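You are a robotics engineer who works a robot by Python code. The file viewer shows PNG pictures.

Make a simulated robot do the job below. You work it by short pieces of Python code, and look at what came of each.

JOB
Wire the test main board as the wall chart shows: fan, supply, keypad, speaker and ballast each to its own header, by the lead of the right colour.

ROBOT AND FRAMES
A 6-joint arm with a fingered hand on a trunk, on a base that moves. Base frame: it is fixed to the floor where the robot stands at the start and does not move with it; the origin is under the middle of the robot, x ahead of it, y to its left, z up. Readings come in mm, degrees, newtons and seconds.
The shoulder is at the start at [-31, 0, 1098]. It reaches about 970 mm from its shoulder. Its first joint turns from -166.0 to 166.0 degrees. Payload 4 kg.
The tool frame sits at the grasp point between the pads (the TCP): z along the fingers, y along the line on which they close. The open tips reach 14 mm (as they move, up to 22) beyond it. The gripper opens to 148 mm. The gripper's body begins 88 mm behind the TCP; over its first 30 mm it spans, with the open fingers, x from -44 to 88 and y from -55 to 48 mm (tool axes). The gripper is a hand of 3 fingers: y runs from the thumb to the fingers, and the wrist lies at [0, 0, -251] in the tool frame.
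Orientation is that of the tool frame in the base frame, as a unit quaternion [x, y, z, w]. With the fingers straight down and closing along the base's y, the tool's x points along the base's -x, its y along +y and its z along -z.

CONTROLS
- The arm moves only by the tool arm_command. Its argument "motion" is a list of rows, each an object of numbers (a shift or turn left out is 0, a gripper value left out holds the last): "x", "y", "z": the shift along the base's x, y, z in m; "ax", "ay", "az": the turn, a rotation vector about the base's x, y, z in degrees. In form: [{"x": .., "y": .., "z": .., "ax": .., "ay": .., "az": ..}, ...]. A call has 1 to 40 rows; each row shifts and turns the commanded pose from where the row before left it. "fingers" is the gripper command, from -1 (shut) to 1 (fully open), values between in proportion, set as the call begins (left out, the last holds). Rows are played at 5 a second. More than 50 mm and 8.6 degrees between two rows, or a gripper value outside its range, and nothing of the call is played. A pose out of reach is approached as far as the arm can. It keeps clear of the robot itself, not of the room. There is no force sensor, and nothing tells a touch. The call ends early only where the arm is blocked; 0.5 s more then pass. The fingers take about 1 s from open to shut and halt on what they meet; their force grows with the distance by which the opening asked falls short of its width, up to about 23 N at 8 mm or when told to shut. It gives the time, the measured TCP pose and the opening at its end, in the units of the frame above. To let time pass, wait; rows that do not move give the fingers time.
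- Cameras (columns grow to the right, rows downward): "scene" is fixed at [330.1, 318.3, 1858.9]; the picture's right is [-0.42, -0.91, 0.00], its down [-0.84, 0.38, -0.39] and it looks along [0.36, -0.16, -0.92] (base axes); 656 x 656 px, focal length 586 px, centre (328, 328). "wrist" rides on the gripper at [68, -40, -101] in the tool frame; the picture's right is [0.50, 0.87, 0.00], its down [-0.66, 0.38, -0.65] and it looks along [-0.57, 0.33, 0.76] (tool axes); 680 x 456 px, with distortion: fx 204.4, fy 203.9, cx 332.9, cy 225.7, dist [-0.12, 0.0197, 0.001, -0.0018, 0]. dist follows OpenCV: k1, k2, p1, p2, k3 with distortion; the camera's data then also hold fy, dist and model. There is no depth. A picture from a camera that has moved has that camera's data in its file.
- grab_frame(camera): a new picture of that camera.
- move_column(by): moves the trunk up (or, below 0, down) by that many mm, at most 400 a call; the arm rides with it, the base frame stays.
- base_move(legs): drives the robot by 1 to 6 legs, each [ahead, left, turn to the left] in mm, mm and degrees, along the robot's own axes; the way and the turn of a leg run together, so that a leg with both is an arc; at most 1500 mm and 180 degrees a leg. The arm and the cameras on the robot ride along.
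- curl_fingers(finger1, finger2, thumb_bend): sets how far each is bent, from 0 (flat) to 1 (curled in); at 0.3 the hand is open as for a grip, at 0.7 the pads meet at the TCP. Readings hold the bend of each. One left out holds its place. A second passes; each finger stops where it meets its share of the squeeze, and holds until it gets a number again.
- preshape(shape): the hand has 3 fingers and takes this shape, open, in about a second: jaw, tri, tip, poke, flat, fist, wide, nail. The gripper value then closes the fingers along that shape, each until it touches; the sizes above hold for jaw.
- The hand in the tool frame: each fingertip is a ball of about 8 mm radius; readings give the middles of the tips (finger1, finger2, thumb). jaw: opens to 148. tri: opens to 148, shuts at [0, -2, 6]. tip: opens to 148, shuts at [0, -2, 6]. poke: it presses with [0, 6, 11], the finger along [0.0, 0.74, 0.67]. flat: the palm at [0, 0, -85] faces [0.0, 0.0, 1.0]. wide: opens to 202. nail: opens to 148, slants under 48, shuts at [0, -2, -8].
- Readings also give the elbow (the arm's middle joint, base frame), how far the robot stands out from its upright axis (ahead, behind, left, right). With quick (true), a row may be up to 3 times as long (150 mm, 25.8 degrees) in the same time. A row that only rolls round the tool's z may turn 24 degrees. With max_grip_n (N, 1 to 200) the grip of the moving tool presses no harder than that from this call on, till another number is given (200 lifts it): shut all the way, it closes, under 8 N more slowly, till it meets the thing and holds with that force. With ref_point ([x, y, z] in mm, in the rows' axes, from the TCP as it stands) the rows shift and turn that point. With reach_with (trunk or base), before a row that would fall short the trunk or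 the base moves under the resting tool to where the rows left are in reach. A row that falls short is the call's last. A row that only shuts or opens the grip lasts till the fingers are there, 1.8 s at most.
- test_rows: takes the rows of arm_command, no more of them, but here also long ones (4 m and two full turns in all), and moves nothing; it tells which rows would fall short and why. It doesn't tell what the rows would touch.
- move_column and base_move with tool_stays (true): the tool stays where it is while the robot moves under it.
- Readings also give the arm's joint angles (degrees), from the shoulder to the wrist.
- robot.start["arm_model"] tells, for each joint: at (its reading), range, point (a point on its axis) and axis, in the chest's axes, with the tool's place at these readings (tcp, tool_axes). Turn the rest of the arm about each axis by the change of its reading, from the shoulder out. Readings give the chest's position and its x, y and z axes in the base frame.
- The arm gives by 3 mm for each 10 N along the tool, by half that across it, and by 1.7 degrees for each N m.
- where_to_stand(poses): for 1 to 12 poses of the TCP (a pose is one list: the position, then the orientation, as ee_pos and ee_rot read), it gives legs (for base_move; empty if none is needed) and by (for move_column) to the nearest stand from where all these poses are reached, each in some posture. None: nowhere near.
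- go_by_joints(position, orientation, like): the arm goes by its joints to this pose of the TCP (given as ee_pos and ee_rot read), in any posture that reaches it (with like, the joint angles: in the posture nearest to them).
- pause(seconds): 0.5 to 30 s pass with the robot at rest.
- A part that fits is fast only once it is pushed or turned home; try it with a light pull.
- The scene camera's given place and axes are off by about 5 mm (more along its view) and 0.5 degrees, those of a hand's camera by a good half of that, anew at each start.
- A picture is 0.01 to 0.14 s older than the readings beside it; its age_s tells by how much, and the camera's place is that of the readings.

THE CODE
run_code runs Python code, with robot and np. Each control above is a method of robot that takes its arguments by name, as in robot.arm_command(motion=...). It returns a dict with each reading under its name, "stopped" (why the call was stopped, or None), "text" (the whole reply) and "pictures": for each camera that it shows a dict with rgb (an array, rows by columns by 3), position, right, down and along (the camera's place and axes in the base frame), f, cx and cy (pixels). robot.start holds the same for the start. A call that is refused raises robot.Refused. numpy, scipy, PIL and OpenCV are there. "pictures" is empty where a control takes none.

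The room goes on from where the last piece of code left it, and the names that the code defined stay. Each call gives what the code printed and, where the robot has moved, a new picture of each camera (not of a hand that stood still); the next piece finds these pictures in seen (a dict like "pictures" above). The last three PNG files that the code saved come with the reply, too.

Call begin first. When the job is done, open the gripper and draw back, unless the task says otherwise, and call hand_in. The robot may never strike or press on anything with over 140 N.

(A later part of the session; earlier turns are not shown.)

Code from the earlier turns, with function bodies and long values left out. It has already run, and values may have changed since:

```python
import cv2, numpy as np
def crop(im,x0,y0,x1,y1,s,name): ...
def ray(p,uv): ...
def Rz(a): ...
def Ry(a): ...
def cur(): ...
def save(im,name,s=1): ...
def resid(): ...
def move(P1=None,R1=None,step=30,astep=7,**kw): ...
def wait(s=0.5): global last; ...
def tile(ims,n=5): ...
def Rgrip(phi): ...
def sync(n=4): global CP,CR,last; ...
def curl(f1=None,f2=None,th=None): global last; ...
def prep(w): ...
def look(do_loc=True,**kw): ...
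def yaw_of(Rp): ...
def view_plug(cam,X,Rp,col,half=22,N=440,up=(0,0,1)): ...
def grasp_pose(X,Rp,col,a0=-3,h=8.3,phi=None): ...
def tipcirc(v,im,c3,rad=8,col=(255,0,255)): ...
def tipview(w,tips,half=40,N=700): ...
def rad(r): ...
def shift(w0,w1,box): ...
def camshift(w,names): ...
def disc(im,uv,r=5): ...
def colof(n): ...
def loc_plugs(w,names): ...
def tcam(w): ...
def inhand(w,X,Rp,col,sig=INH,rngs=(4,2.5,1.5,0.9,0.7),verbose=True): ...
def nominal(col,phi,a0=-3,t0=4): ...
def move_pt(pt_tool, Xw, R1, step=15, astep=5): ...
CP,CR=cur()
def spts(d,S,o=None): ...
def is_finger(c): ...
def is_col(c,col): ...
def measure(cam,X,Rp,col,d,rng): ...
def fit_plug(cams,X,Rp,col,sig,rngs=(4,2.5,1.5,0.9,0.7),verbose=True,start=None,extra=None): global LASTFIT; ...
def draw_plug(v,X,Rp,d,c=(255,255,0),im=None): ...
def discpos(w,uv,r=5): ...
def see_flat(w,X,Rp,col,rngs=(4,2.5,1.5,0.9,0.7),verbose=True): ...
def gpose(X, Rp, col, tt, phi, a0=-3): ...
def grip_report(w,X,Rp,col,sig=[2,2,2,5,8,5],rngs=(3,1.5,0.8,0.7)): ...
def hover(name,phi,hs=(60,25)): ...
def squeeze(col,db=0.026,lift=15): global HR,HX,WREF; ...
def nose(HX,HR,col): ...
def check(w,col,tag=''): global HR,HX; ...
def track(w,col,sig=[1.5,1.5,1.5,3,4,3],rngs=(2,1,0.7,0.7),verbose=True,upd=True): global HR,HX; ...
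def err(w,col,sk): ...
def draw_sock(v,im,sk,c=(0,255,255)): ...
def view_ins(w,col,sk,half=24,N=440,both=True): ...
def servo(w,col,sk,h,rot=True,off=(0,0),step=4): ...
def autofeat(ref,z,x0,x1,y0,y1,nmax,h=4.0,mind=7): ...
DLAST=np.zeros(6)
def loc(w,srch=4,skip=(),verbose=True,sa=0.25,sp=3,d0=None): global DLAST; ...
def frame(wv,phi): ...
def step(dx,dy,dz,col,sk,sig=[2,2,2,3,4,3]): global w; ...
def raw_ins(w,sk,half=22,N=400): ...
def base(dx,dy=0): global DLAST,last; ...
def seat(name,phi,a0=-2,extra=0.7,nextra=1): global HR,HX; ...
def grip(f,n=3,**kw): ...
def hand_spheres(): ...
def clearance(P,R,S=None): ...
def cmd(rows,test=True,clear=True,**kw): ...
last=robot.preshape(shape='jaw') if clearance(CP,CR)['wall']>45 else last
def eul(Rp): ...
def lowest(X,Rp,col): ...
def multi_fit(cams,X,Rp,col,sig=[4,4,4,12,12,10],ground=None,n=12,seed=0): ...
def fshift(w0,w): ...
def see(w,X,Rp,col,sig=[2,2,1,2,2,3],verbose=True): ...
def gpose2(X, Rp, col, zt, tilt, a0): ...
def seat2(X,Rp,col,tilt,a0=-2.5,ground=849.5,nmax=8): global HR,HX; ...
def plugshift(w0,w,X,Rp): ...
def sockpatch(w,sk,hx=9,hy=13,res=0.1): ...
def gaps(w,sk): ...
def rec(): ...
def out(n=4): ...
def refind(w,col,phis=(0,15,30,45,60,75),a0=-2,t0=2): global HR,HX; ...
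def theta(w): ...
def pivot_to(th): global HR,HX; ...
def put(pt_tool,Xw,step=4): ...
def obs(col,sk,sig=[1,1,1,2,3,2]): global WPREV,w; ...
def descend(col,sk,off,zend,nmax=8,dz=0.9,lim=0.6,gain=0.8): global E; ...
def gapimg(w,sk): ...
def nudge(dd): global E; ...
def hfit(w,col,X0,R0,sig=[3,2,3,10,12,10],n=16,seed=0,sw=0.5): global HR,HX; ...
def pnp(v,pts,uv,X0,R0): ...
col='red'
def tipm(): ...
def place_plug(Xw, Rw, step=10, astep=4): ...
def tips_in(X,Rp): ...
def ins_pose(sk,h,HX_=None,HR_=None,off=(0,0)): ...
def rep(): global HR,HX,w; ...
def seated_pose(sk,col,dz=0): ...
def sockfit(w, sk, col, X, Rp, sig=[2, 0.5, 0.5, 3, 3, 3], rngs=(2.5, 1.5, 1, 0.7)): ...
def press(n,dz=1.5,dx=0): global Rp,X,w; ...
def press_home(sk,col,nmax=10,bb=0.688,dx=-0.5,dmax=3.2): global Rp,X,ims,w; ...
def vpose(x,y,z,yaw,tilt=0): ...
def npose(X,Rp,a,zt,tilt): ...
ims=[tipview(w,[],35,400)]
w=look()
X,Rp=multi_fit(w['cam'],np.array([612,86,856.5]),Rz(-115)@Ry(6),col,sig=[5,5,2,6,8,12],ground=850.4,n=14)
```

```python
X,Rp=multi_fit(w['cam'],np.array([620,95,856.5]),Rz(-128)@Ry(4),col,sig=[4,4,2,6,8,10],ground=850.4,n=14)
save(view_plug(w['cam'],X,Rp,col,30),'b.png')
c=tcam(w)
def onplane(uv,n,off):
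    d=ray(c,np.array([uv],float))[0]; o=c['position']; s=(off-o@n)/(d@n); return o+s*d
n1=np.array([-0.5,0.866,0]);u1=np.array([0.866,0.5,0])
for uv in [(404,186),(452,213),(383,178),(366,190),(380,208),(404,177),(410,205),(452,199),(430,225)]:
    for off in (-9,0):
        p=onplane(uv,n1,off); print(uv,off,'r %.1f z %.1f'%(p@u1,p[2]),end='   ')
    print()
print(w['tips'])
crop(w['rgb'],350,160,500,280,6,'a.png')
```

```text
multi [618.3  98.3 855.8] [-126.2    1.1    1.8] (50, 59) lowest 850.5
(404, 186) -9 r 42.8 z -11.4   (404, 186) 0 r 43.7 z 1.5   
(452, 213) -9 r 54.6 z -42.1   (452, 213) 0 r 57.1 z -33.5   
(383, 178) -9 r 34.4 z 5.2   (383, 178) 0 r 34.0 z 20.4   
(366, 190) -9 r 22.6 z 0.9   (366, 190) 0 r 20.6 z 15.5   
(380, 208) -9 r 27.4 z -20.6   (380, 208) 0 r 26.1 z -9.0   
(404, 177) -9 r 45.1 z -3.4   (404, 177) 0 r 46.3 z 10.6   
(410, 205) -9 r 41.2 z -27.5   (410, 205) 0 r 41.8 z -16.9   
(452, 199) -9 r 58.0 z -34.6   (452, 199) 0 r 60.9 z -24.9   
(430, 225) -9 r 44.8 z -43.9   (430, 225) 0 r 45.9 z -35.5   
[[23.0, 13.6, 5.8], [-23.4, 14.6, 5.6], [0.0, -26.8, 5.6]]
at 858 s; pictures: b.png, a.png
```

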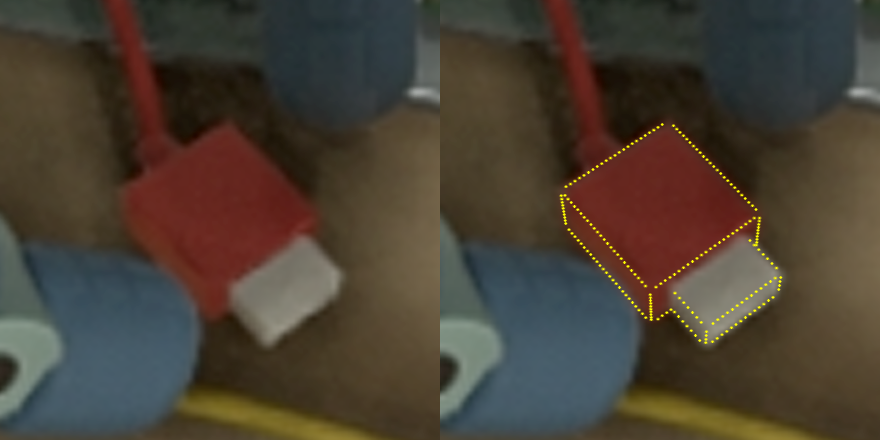

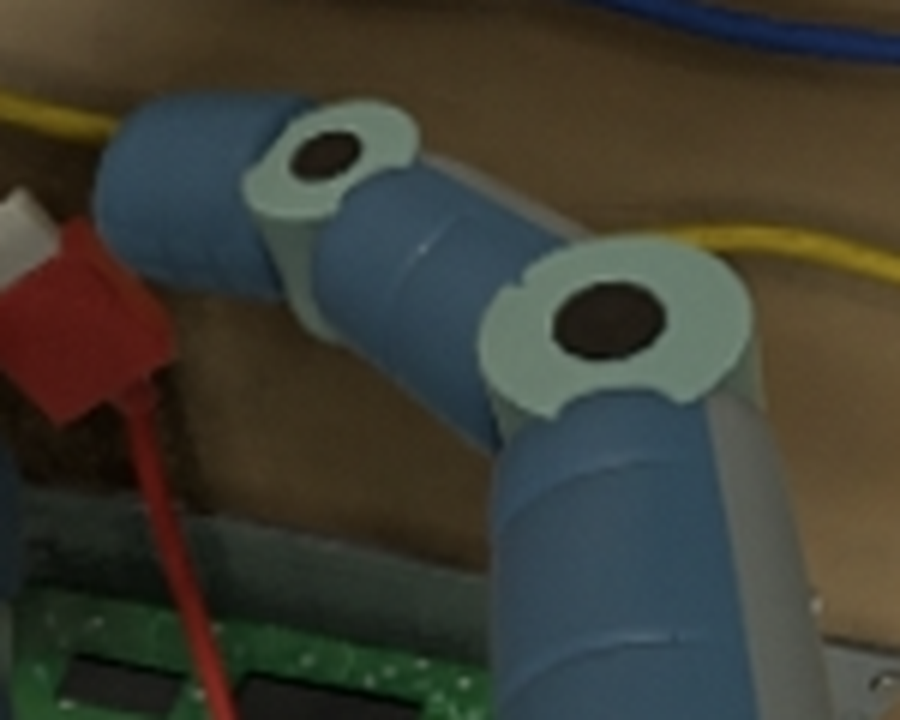

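```python
def goto(P,R,**kw): return move(P-w['d'][:3],R,**kw)
def rel(X,Rp): return ((w['TP']+np.array(last['fingertips'])@w['TR'].T-X)@Rz(yaw_of(Rp))).round(1).tolist()
curl(0.626,0.626,0.672); print(last['fingertips'])
ims=[]
for h in (19,14.5,12,10.5):
    goto(*gpose2(X,Rp,col,850.4+h,8,-4),step=5); wait(); w=look(verbose=False); X,Rp=see(w,X,Rp,col,sig=[2,2,1,3,5,3]); ims.append(tipview(w,[],35,400))
    print(w['d'].round(1),rel(X,Rp))
save(tile(ims,4),'a.png')
```

```text
[[19.9, 11.6, 6.0], [-20.8, 11.8, 6.3], [-0.5, -14.0, 6.7]]
  see [618.2  99.  855.6] [-126.5    0.3    2.6] 46 57
[ 1.5 -1.8 -0.1 -0.1 -0.   0.1] [[-5.1, -19.8, 13.4], [-5.4, 20.9, 13.2], [20.3, 0.7, 16.4]]
off by [ 3.8 -0.8  3.1  0.  -0.4 -0.1]
  see [618.9  98.9 855.4] [-125.6    1.5    3.7] 54 64
[ 1.3 -1.8  3.   0.  -0.1  0. ] [[-5.3, -20.6, 12.3], [-4.1, 19.4, 13.3], [20.4, -0.6, 15.2]]
off by [ 1.2  0.   7.3 -0.1 -1.1 -0.5]
  see [616.5 100.1 854.3] [-121.6   -2.6    3.6] 28 56
[ 1.1 -2.9  0.2 -0.  -0.  -0. ] [[-6.1, -16.3, 5.1], [-2.8, 23.4, 5.1], [20.7, 2.2, 8.0]]
  see [616.3  99.9 854. ] [-124.4    1.5    2.9] 25 32
[ 2.1 -0.5  0.4  0.   0.1 -0. ] [[-7.3, -20.8, 7.0], [-7.7, 19.2, 8.2], [17.1, 0.9, 9.8]]
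at 864 s; pictures: scene, wrist, a.png
```

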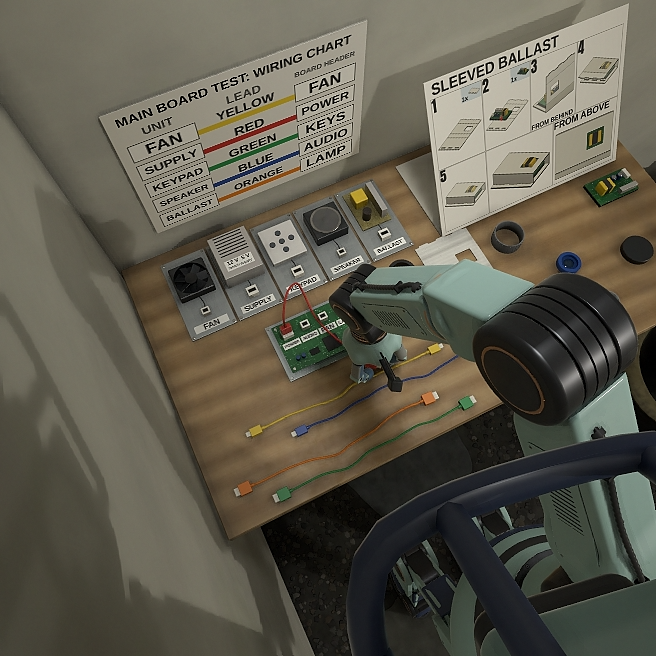

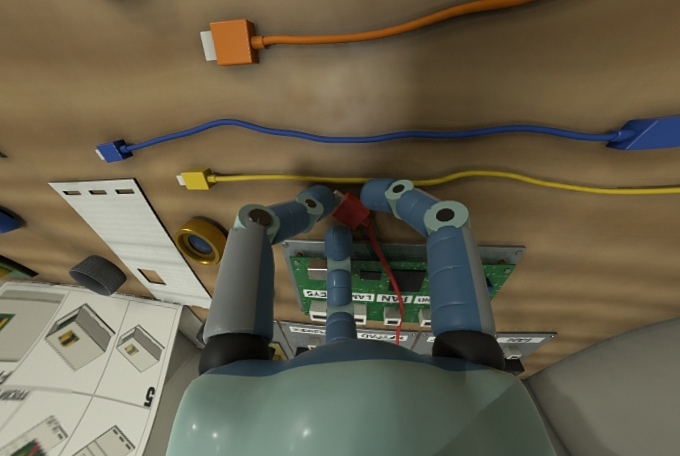

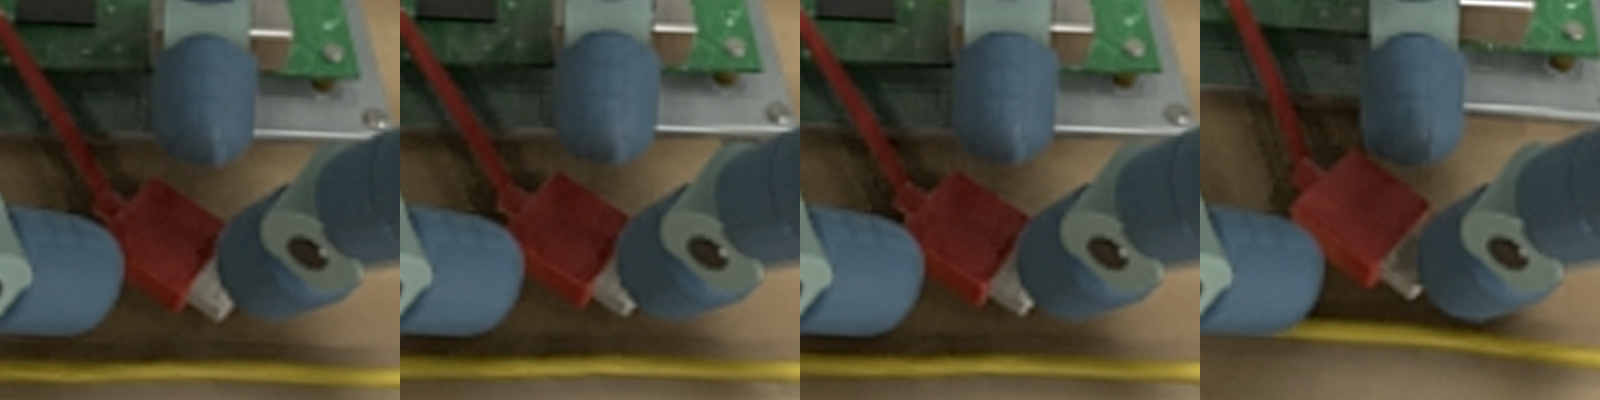

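```python
print(resid(),last['fingertips'])
w=look(srch=7,d0=np.r_[resid()[:3],0,0,0])
X,Rp=multi_fit(w['cam'],np.array([618,99,855.5]),Rz(-126),col,sig=[4,4,2,6,8,10],ground=850.4,n=14); print(rel(X,Rp), w['TP']+w['TR']@tipm())
save(view_plug(w['cam'],X,Rp,col,30),'b.png'); crop(w['rgb'],260,150,480,340,5,'a.png')
```

```text
[-1.53 -0.18  2.54 -0.22 -0.41  0.09] [[19.9, 11.6, 6.0], [-20.0, 9.9, 4.9], [-0.5, -14.0, 6.7]]
loc [-1.61 -0.58  1.89 -0.18 -0.07  0.15] inl 18 / 18 med 0.10
multi [616.  104.1 855.3] [-126.6    0.4    1.9] (42, 52) lowest 850.1
[[-0.9, -21.1, 7.0], [-3.0, 18.8, 8.5], [22.6, 1.5, 10.0]] [616.22 106.39 863.03]
at 864 s; pictures: b.png, a.png
```

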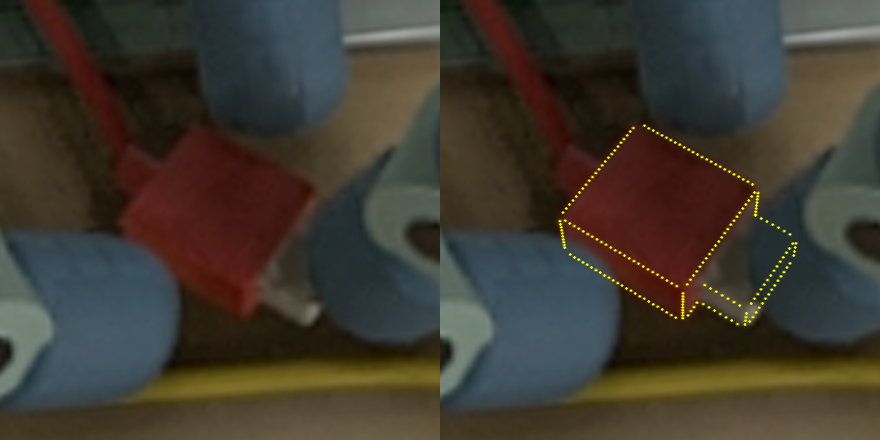

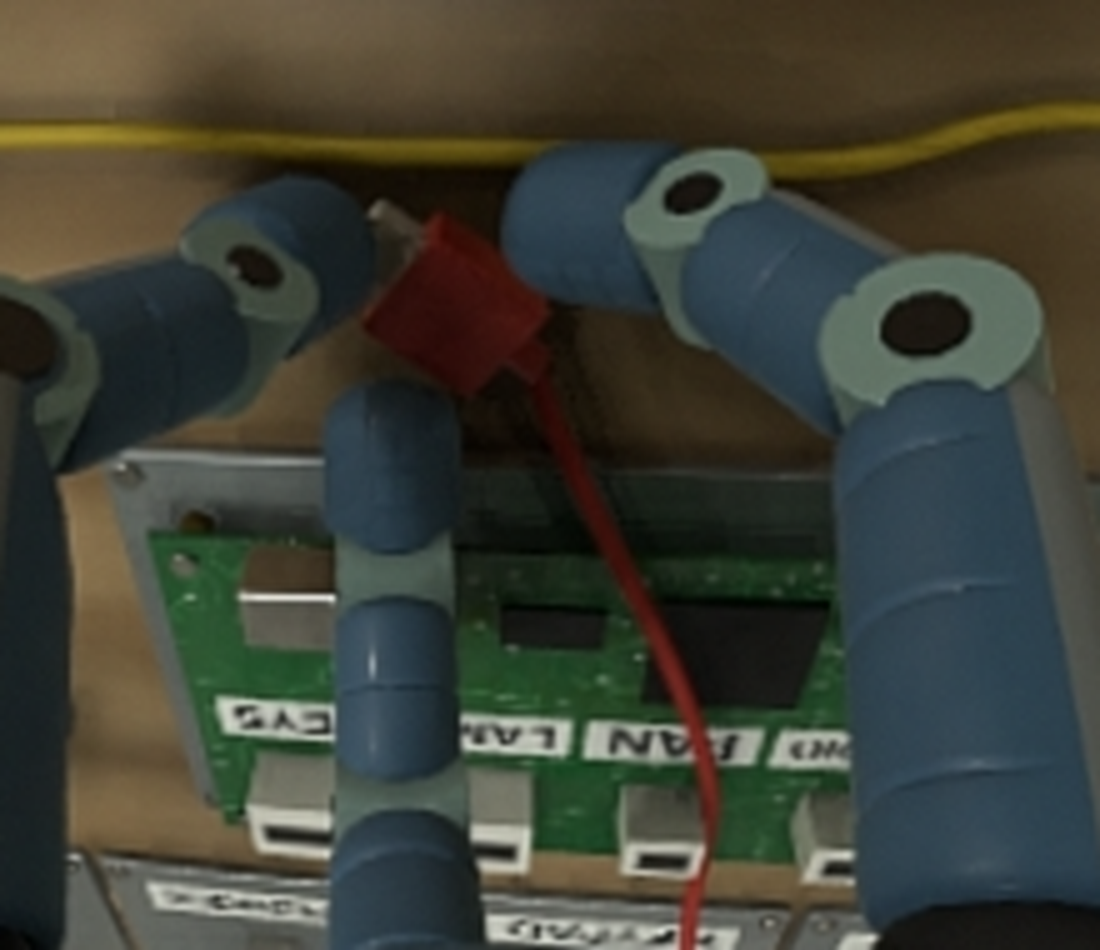

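```python
def limit(n): cmd([{'x':0}],test=False,max_grip_n=n)
limit(8); curl(0.635,0.635,0.6); move(CP+[-2,0,0]); curl(0.66,0.66,0.6); wait(); w=look(verbose=False); ims=[tipview(w,[],35,400)]
move(CP+[-2,8,0.3],step=3); move(CP+[2,14,0],step=3); wait(); w=look(); ims.append(tipview(w,[],35,400))
curl(0.615,0.615,0.6); move(CP+[0,0,6]); wait(); w=look()
m=w['TP']+w['TR']@tipm()
X,Rp=multi_fit(w['cam'],np.array([m[0]-1,m[1]-2,855.5]),Rz(-126),col,sig=[4,4,2,6,8,12],ground=850.4,n=14); print(rel(X,Rp))
save(tile(ims,2),'a.png'); save(view_plug(w['cam'],X,Rp,col,30),'b.png')
```

```text
off by [ 2.9 -1.5  2.4  0.1 -0.2  0.1]
loc [ 1.31 -1.95 -0.3   0.    0.1   0.  ] inl 24 / 29 med 0.13
loc [ 1.37 -1.99 -0.72 -0.    0.06  0.03] inl 26 / 27 med 0.13
multi [615.  126.5 856. ] [-119.4   -1.9    3.6] (65, 77) lowest 850.3
[[-4.7, -20.7, 10.2], [-3.4, 22.9, 10.0], [35.9, 0.1, 15.3]]
at 873 s; pictures: scene, wrist, a.png, b.png
```

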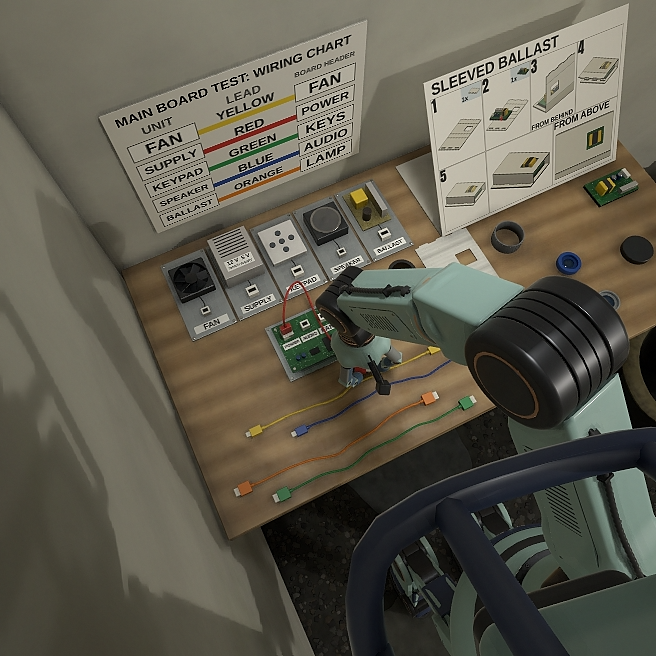

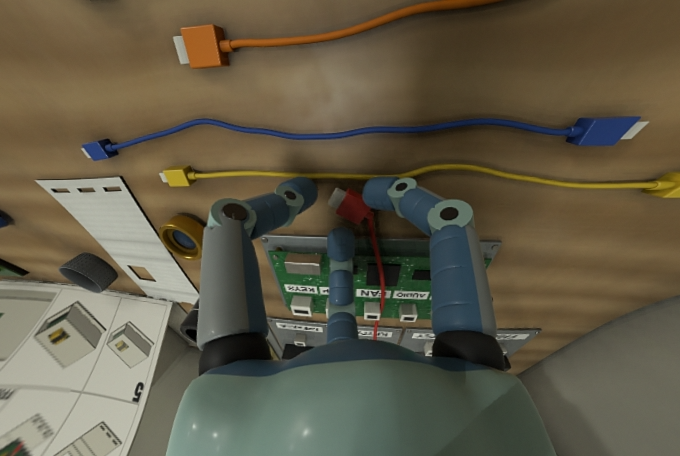

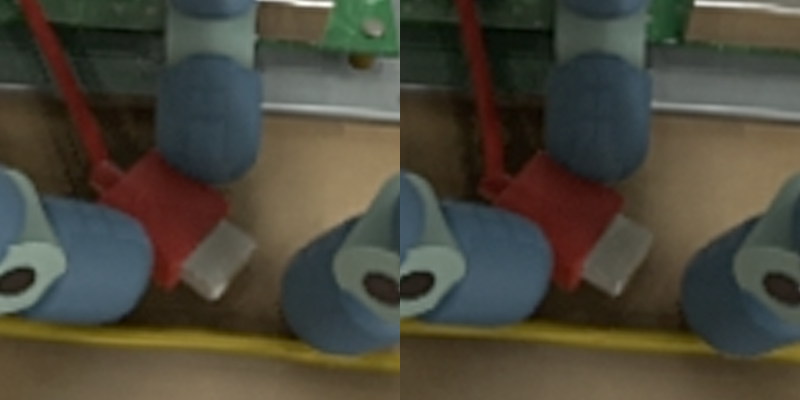

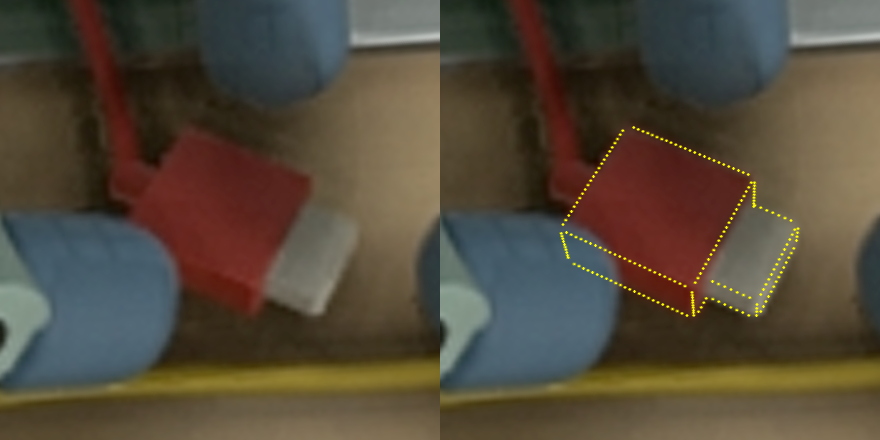

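```python
move(CP+[0,0,3]); curl(0.622,0.622,0.677); print(last['fingertips'])
ims=[]
for h in (16,13,11.5,10.3,9.3):
    goto(*gpose2(X,Rp,col,850.4+h,8,-4),step=5); wait(); w=look(verbose=False); X,Rp=see(w,X,Rp,col,sig=[2,2,1,3,8,3]); ims.append(tipview(w,[],35,400))
    print(w['d'].round(1),rel(X,Rp))
    if w['d'][2]>1.8: break
save(tile(ims,5),'a.png'); save(view_plug(w['cam'],X,Rp,col,30),'b.png')
```

```text
[[20.4, 12.1, 6.1], [-20.0, 12.2, 6.1], [-0.1, -13.4, 5.6]]
  see [614.9 126.5 855.8] [-119.1   -1.8    3. ] 46 52
[ 1.  -1.4 -1.2  0.   0.1 -0.1] [[-6.4, -20.9, 9.8], [-6.3, 19.5, 9.7], [18.9, -0.5, 13.8]]
  see [615.2 126.7 855.2] [-118.4   -0.6    3.8] 54 62
[ 0.5 -1.6 -1.  -0.   0.   0. ] [[-5.5, -20.9, 8.0], [-5.1, 19.5, 8.0], [19.9, -0.7, 12.0]]
  see [615.8 127.2 855.1] [-115.8    6.3    3.9] 48 58
[ 0.4 -2.6 -0.9  0.   0.1 -0.1] [[-5.3, -20.0, 6.5], [-3.5, 20.3, 6.5], [20.8, -0.7, 10.6]]
  see [616.9 128.5 855.7] [-117.7    7.4    3.4] 40 57
[ 0.6 -2.7 -1.1  0.   0.1 -0.1] [[-3.6, -20.8, 4.4], [-5.0, 19.6, 4.3], [20.9, 0.5, 8.4]]
  see [617.  129.7 856.2] [-119.6    8.     2.9] 49 66
[ 0.4 -2.1 -1.3 -0.   0.1  0.1] [[-4.5, -20.5, 3.0], [-6.0, 19.8, 2.9], [20.9, 0.9, 6.8]]
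at 881 s; pictures: scene, wrist, a.png, b.png
```

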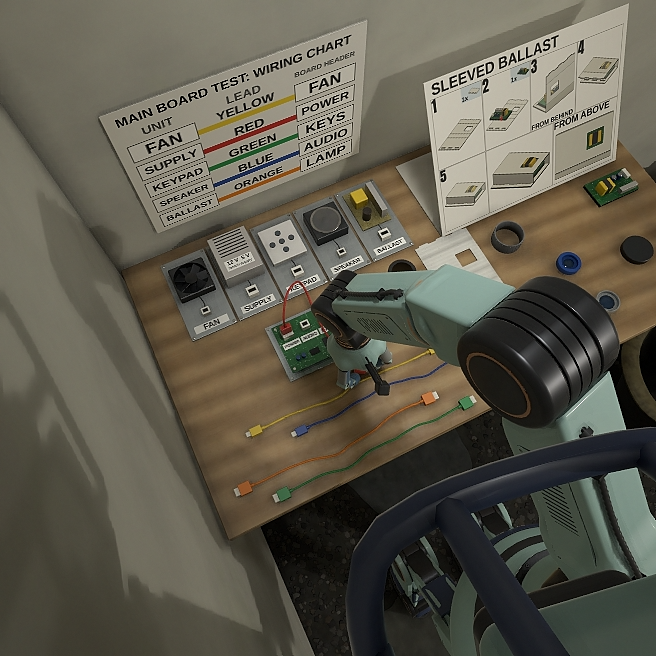

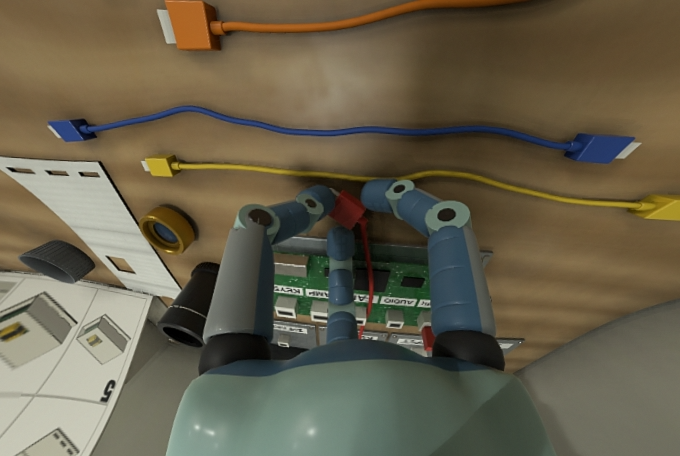

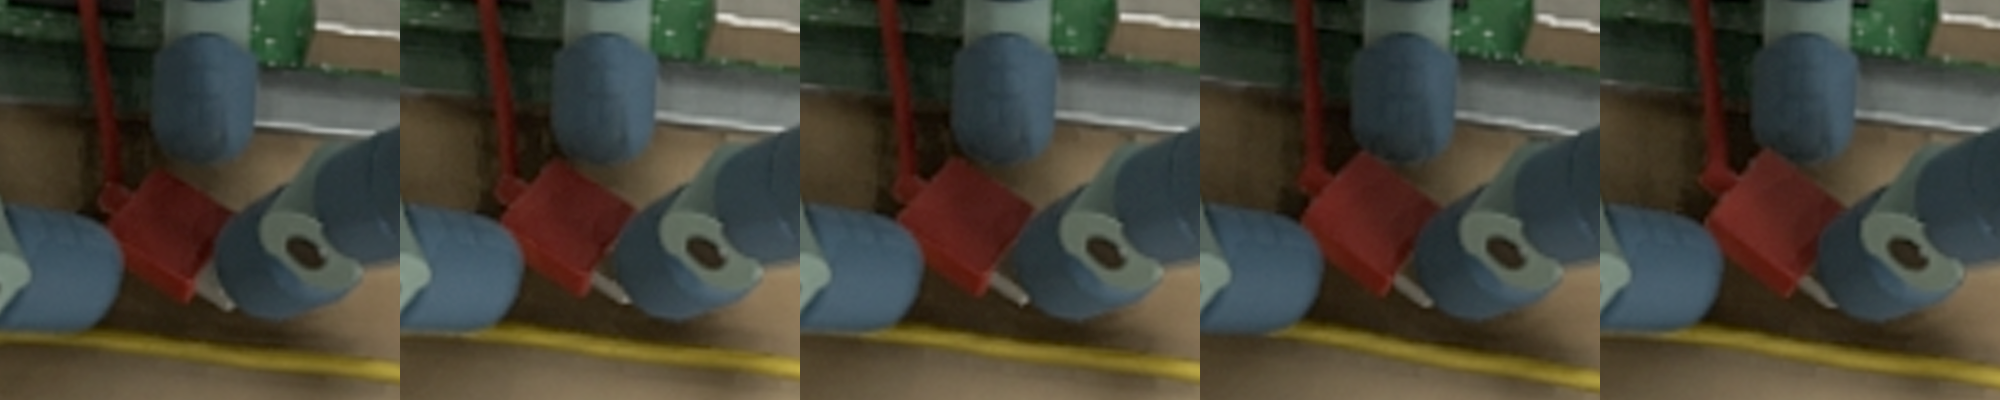

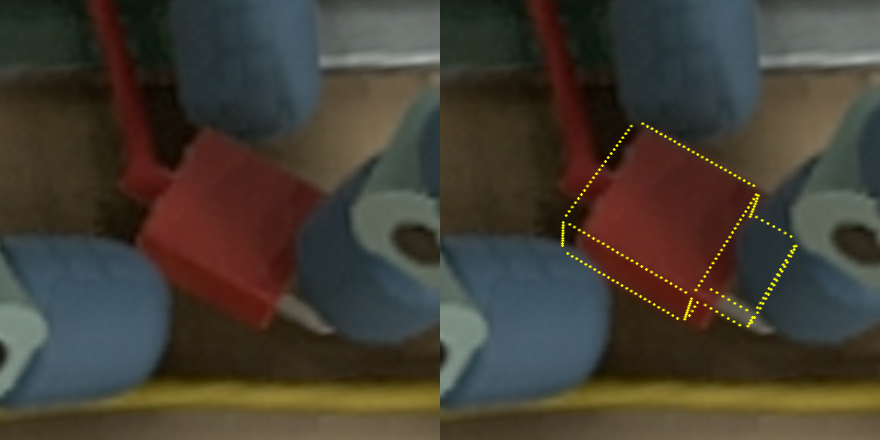

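```python
X,Rp=multi_fit(w['cam'],X+Rp[:,0]*2,Rz(yaw_of(Rp))@Ry(13),col,sig=[2,2,1.5,3,5,4],ground=850.2,n=10); print(rel(X,Rp))
v1=view_plug(w['cam'],X,Rp,col,30)
HX,HR=w['TR'].T@(X-w['TP']),w['TR'].T@Rp; ims=[]
limit(8); curl(0.67,0.67,0.677); wait(); rep()
curl(th=0.6); wait(); rep()
save(tile(ims,2),'a.png'); save(np.vstack([v1,view_plug(tcam(w),HX,HR,col,30,440,(0,0,-1))]),'b.png')
```

```text
multi [615.2 127.9 857. ] [-116.9   11.4    2.3] (63, 74) lowest 850.0
[[-7.8, -19.5, 2.1], [-7.4, 20.9, 2.1], [18.5, 0.7, 6.0]]
[0.64, 0.64, 0.67] [[14.7, 9.1, 6.5], [-15.9, 8.3, 7.6], [0.2, -13.9, 6.0]]
X [0.5 4.3 9.4] phi 19.5 w [-1.    0.01 -0.04] inl 39 / 44 tips in plug [[-5.8, -14.1, 1.7], [-4.0, 16.5, -0.3]]
[0.64, 0.64, 0.6] [[14.7, 9.1, 6.5], [-15.9, 8.3, 7.6], [0.5, -26.6, 6.4]]
X [0.2 3.5 9.6] phi 20.5 w [-1.    0.01 -0.05] inl 58 / 66 tips in plug [[-6.8, -14.2, 1.6], [-4.7, 16.3, -0.5]]
at 885 s; pictures: scene, wrist, a.png, b.png
```

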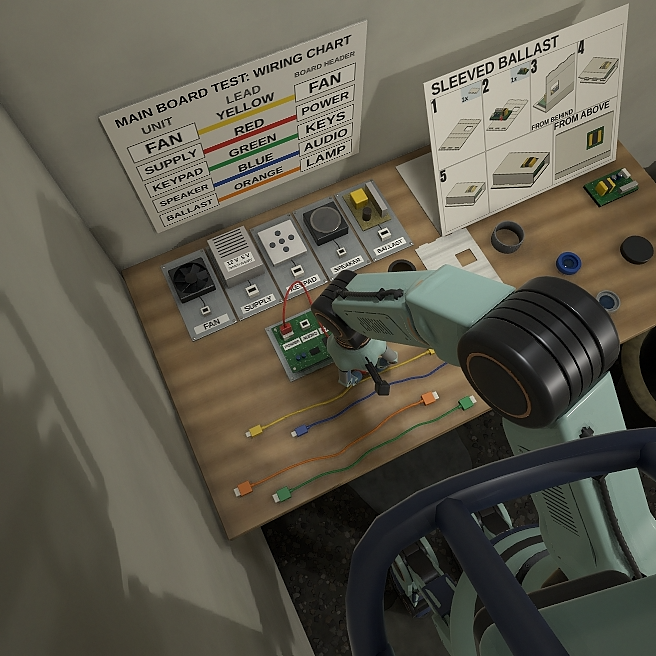

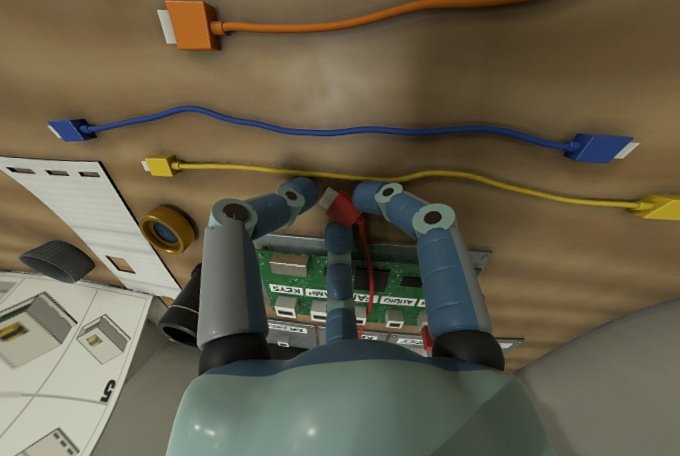

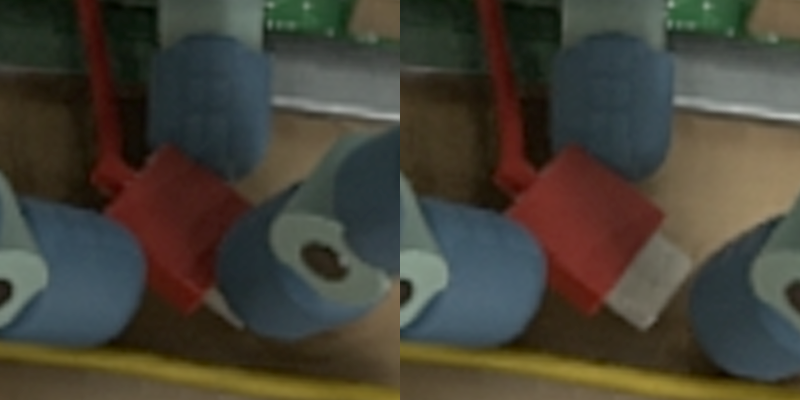

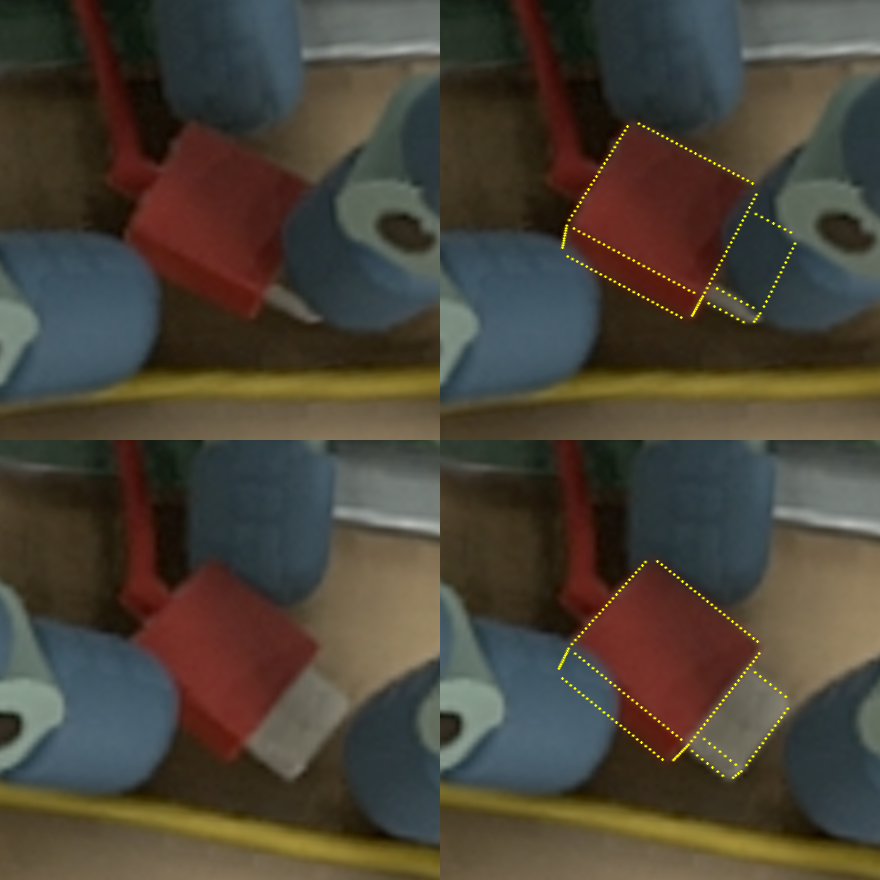

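```python
def pitch_pose(p_xy,zt,yaw,pitch):
    # pinch point at height zt (true frame), plug at this yaw and pitch
    Rw=Rz(yaw)@Ry(pitch); R=Rz(yaw)@Rgrip(phi_now()-pitch).T; m=tipm()
    return np.r_[p_xy,zt]-R@m,R
def phi_now(): return np.degrees(np.arctan2(HR[2,0],-HR[1,0]))
ims=[]; m0=(w['TP']+w['TR']@tipm())[:2]
move(CP+[0,0,12],step=4); goto(*pitch_pose(m0+[-3,-3],905,-135,35),step=8,astep=4); wait(); rep()
w=look(); goto(*pitch_pose(m0+[-3,-3],875,-135,26),step=6,astep=4); wait(); rep()
w=look(); X,Rp=w['TP']+w['TR']@HX,w['TR']@HR; print(lowest(X,Rp,col),eul(Rp))
save(tile(ims,2),'a.png'); save(w,'b.png',2)
```

```text
Traceback (most recent call last):
  File "code130", line 7, in <module>
    move(CP+[0,0,12],step=4); goto(*pitch_pose(m0+[-3,-3],905,-135,35),step=8,astep=4); wait(); rep()
                              ~~~~^^^^^^^^^^^^^^^^^^^^^^^^^^^^^^^^^^^^^^^^^^^^^^^^^^^^
  File "code125", line 1, in goto
    def goto(P,R,**kw): return move(P-w['d'][:3],R,**kw)
                                      ~^^^^^
KeyError: 'd'
at 886 s; pictures: scene, wrist
```

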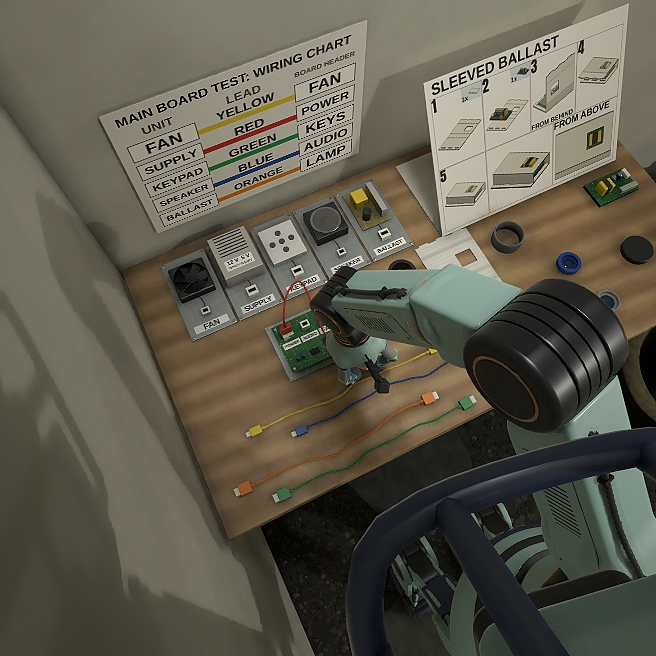

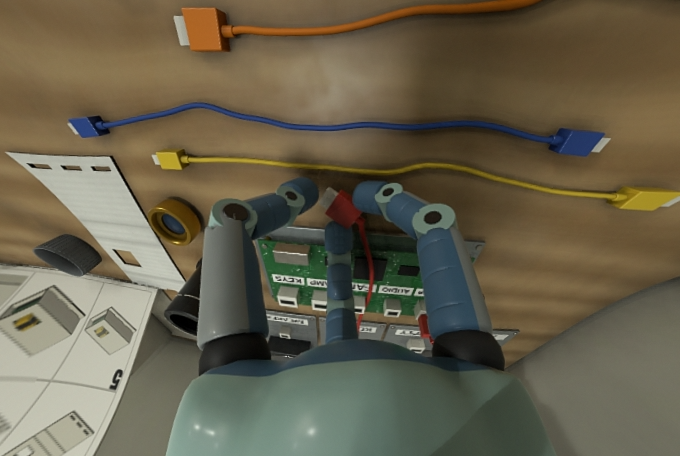

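```python
def goto(P,R,**kw): return move(P-DLAST[:3],R,**kw)
def rep(loc_=True):
    global w,HX,HR
    w=look(verbose=False); HX,HR=grip_report(w,HX,HR,col); ims.append(tipview(w,[],30,400))
ims=[]; m0=np.array([596,140.])
goto(*pitch_pose(m0+[8,0],910,-140,36),step=8,astep=4); wait(); rep()
goto(*pitch_pose(m0,872,-140,26),step=6,astep=4); wait(); rep()
X,Rp=w['TP']+w['TR']@HX,w['TR']@HR; print(lowest(X,Rp,col),eul(Rp),w['d'])
save(tile(ims,2),'a.png'); save(w,'b.png',2)
```

```text
X [-0.5  4.1 10.4] phi 20.6 w [-1.   -0.01 -0.01] inl 61 / 69 tips in plug [[-6.0, -15.2, 2.0], [-5.0, 15.4, 1.0]]
X [-0.3  4.  10.7] phi 17.1 w [-1.   -0.02 -0.08] inl 57 / 65 tips in plug [[-6.2, -14.7, 3.7], [-5.0, 15.7, 0.4]]
859.7665199899213 [-139.7   22.6    4.8] [ 1.15 -1.02  0.47 -0.03 -0.06 -0.02]
at 891 s; pictures: scene, wrist, a.png, b.png
```

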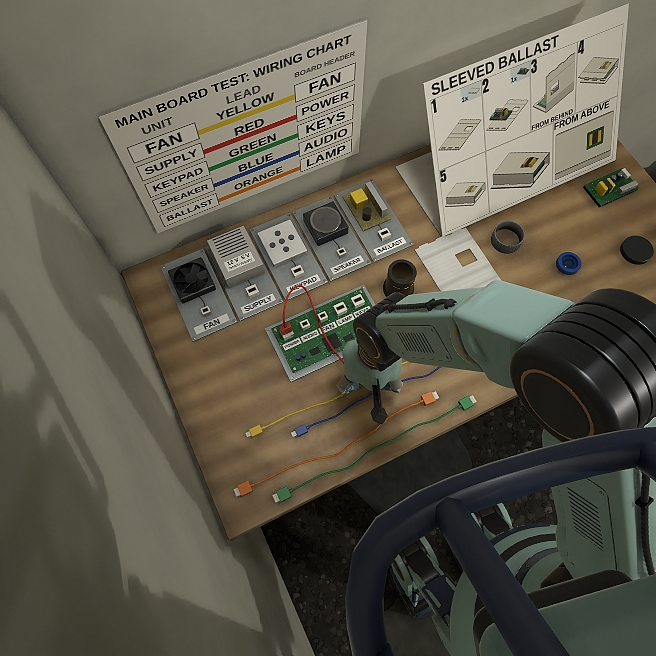

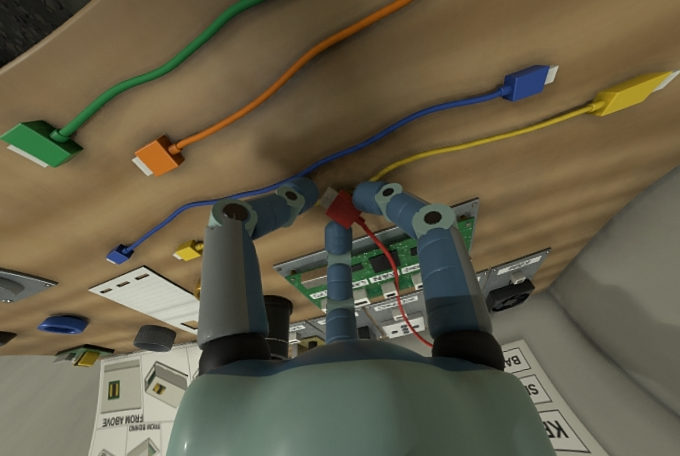

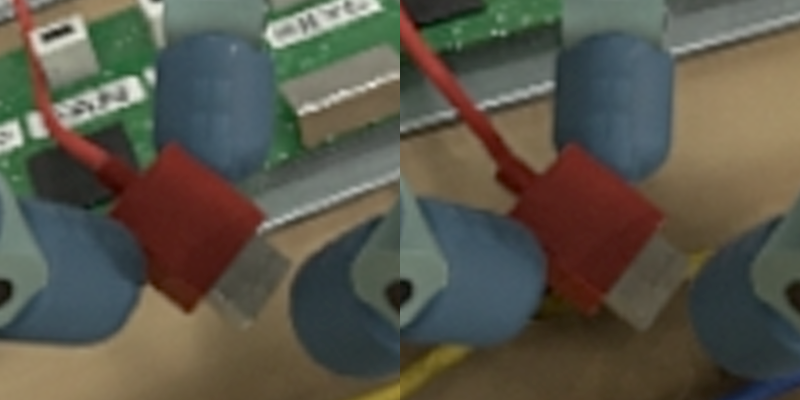

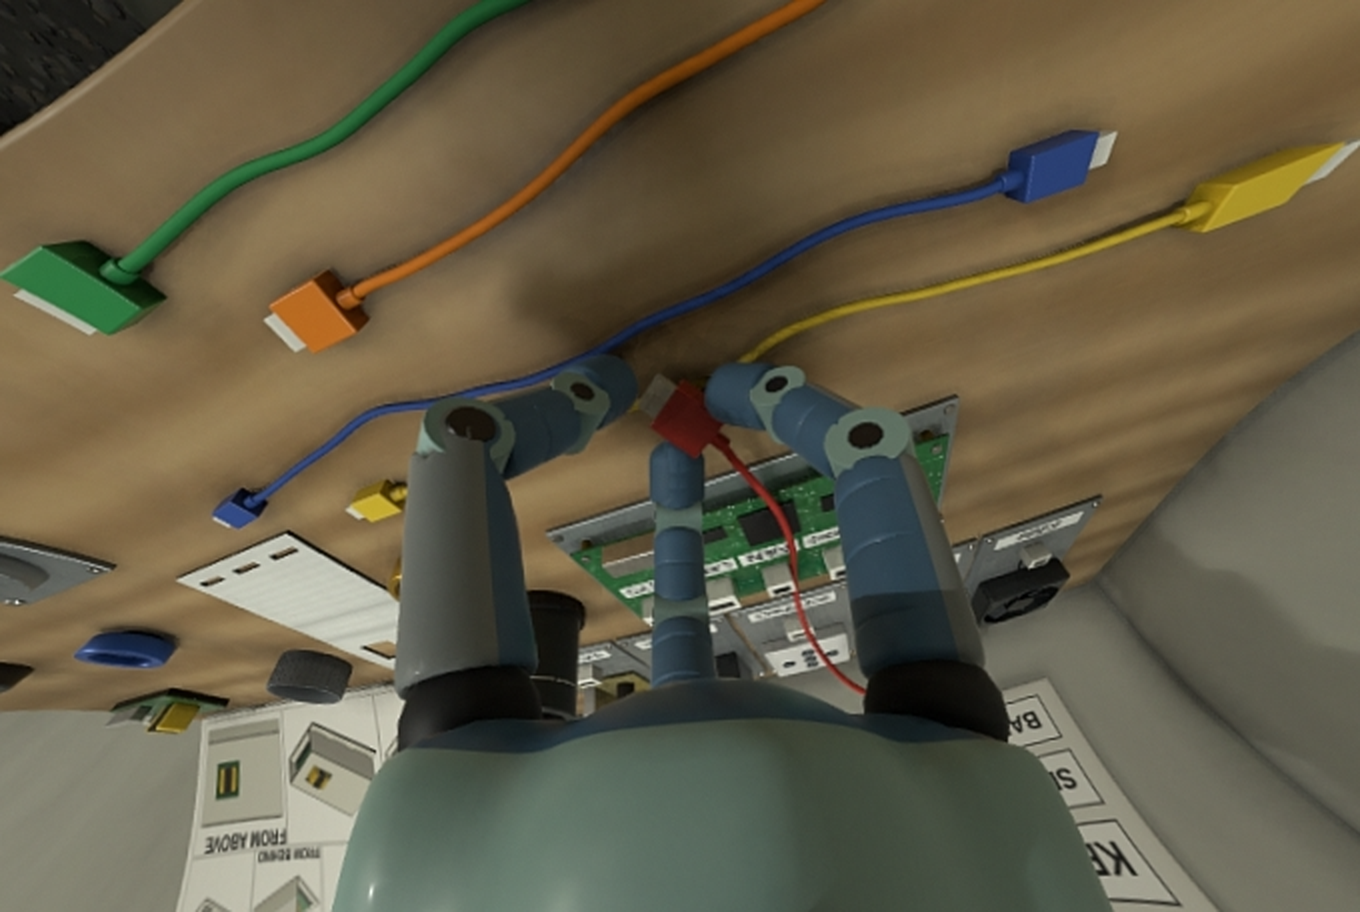

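```python
ims=[]; m0=np.array([549,150.])
goto(*pitch_pose(m0+[10,0],900,-168,28),step=8,astep=4); wait(); rep()
goto(*pitch_pose(m0,872,-168,17),step=6,astep=4); wait(); rep()
X,Rp=w['TP']+w['TR']@HX,w['TR']@HR; print(lowest(X,Rp,col),eul(Rp),w['d'],last['joint angles'],CR[:,2])
save(tile(ims,2),'a.png'); save(w,'b.png',2)
```

```text
X [-0.3  3.9 10.4] phi 18.5 w [-1. -0. -0.] inl 89 / 97 tips in plug [[-6.1, -15.1, 2.0], [-5.0, 15.5, 1.2]]
X [-0.6  4.3 10.8] phi 18.7 w [-1.   -0.01  0.  ] inl 57 / 72 tips in plug [[-5.9, -15.4, 2.5], [-5.0, 15.2, 1.8]]
860.0239003264023 [-168.3   17.2   -0.3] [ 0.43 -0.46 -1.05  0.07 -0.02  0.08] [-18.1, 17.6, 0.0, 125.6, -4.9, 29.7, 10.5] [-0.03 -0.01 -1.  ]
at 895 s; pictures: scene, wrist, a.png, b.png
```

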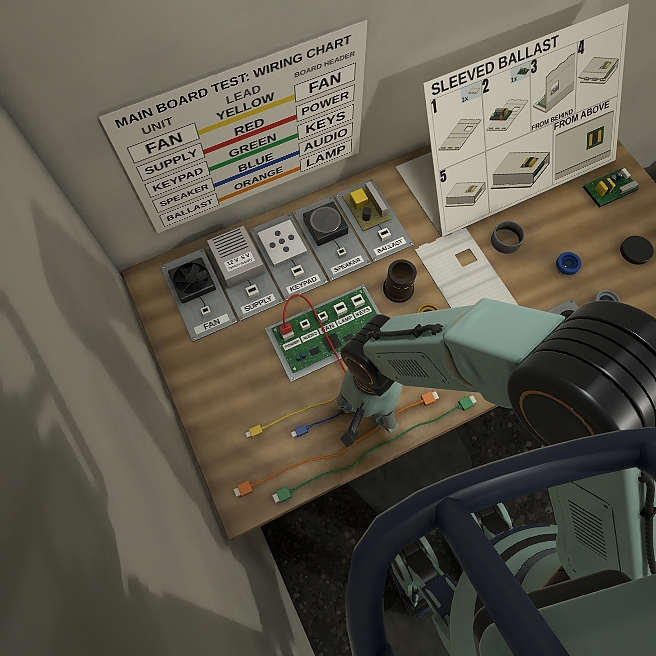

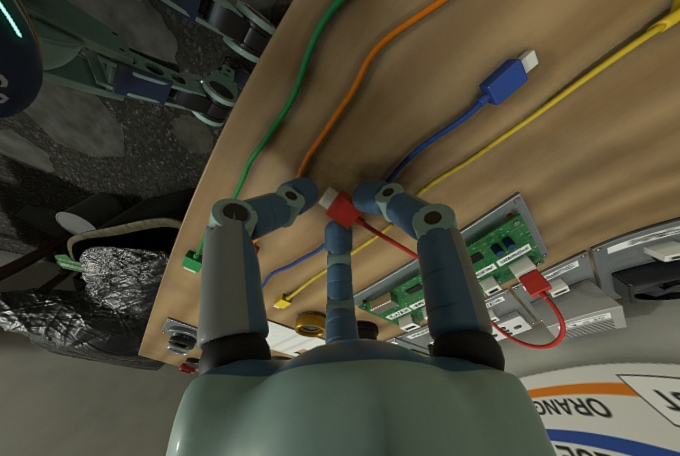

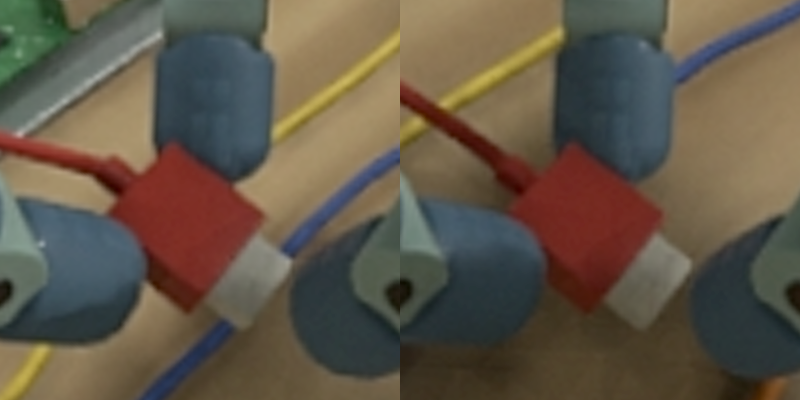

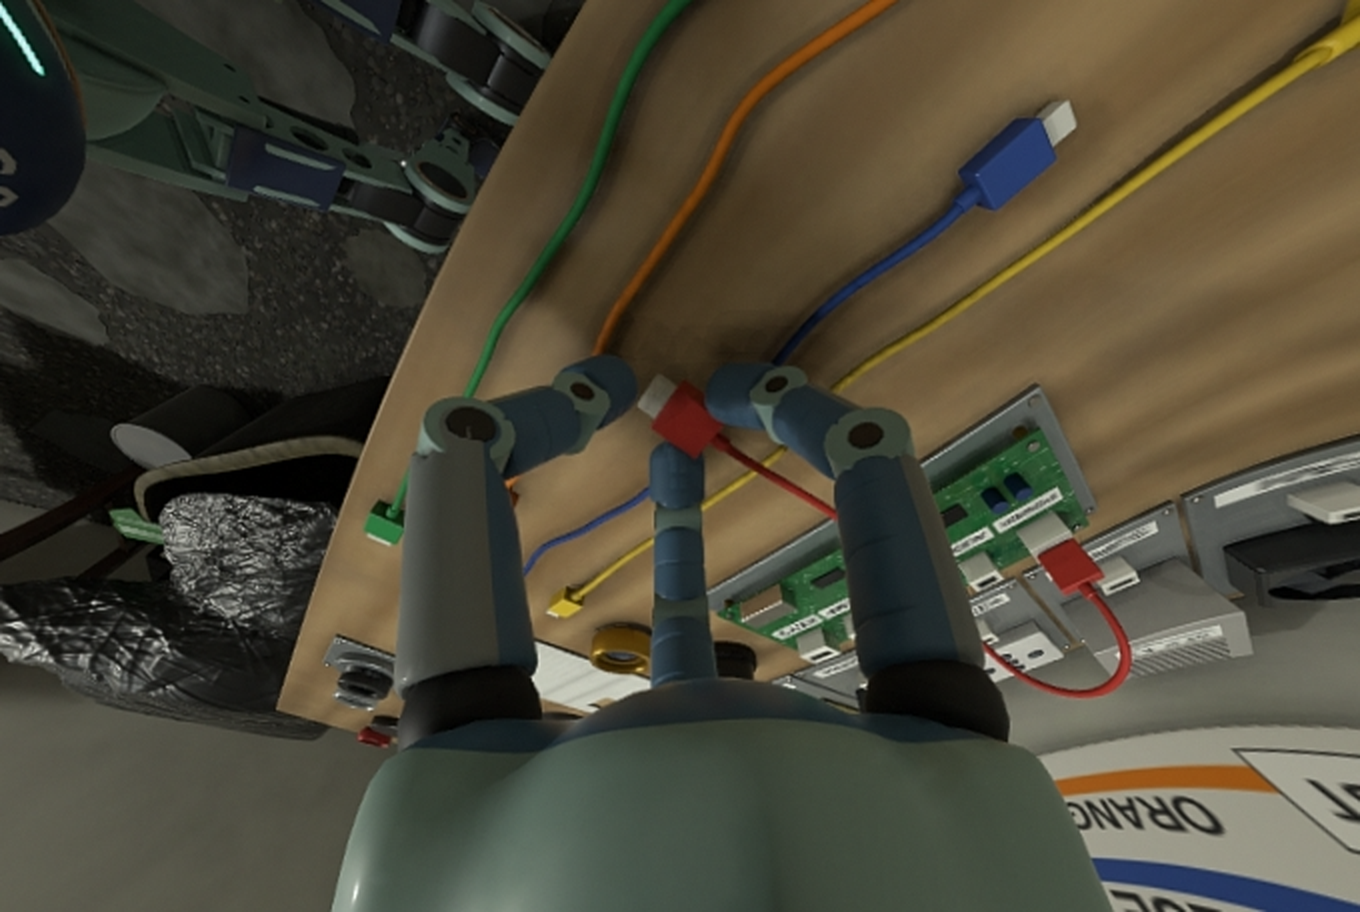

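```python
ims=[]
move(CP+[0,0,-9.0],step=3); wait(); rep(); X,Rp=w['TP']+w['TR']@HX,w['TR']@HR; print(lowest(X,Rp,col),eul(Rp),w['d'])
curl(0.61,0.61,0.6); wait(); move(CP+[0,0,8],step=4); wait(); w=look(); ims.append(tipview(w,[],30,400))
X,Rp=multi_fit(w['cam'],X,Rp,col,sig=[3,3,2,5,10,6],ground=850.2,n=10); print(rel(X,Rp))
save(tile(ims,2),'a.png'); save(view_plug(w['cam'],X,Rp,col,30),'b.png')
```

```text
X [0.1 3.6 9.8] phi 18.0 w [-1.   -0.01 -0.01] inl 73 / 76 tips in plug [[-6.1, -14.6, 1.7], [-5.2, 16.0, 0.3]]
852.4218692543283 [-168.5   16.5    0.9] [ 0.71 -0.32 -0.86  0.03 -0.01  0.02]
loc [ 0.61 -0.95 -0.22  0.05 -0.02  0.05] inl 5 / 5 med 0.10
multi [543.3 150.5 856.1] [-172.     5.8    0.6] (77, 86) lowest 850.2
[[-6.6, -20.1, 15.7], [-10.3, 21.3, 15.9], [30.0, 3.3, 17.5]]
at 899 s; pictures: scene, wrist, a.png, b.png
```

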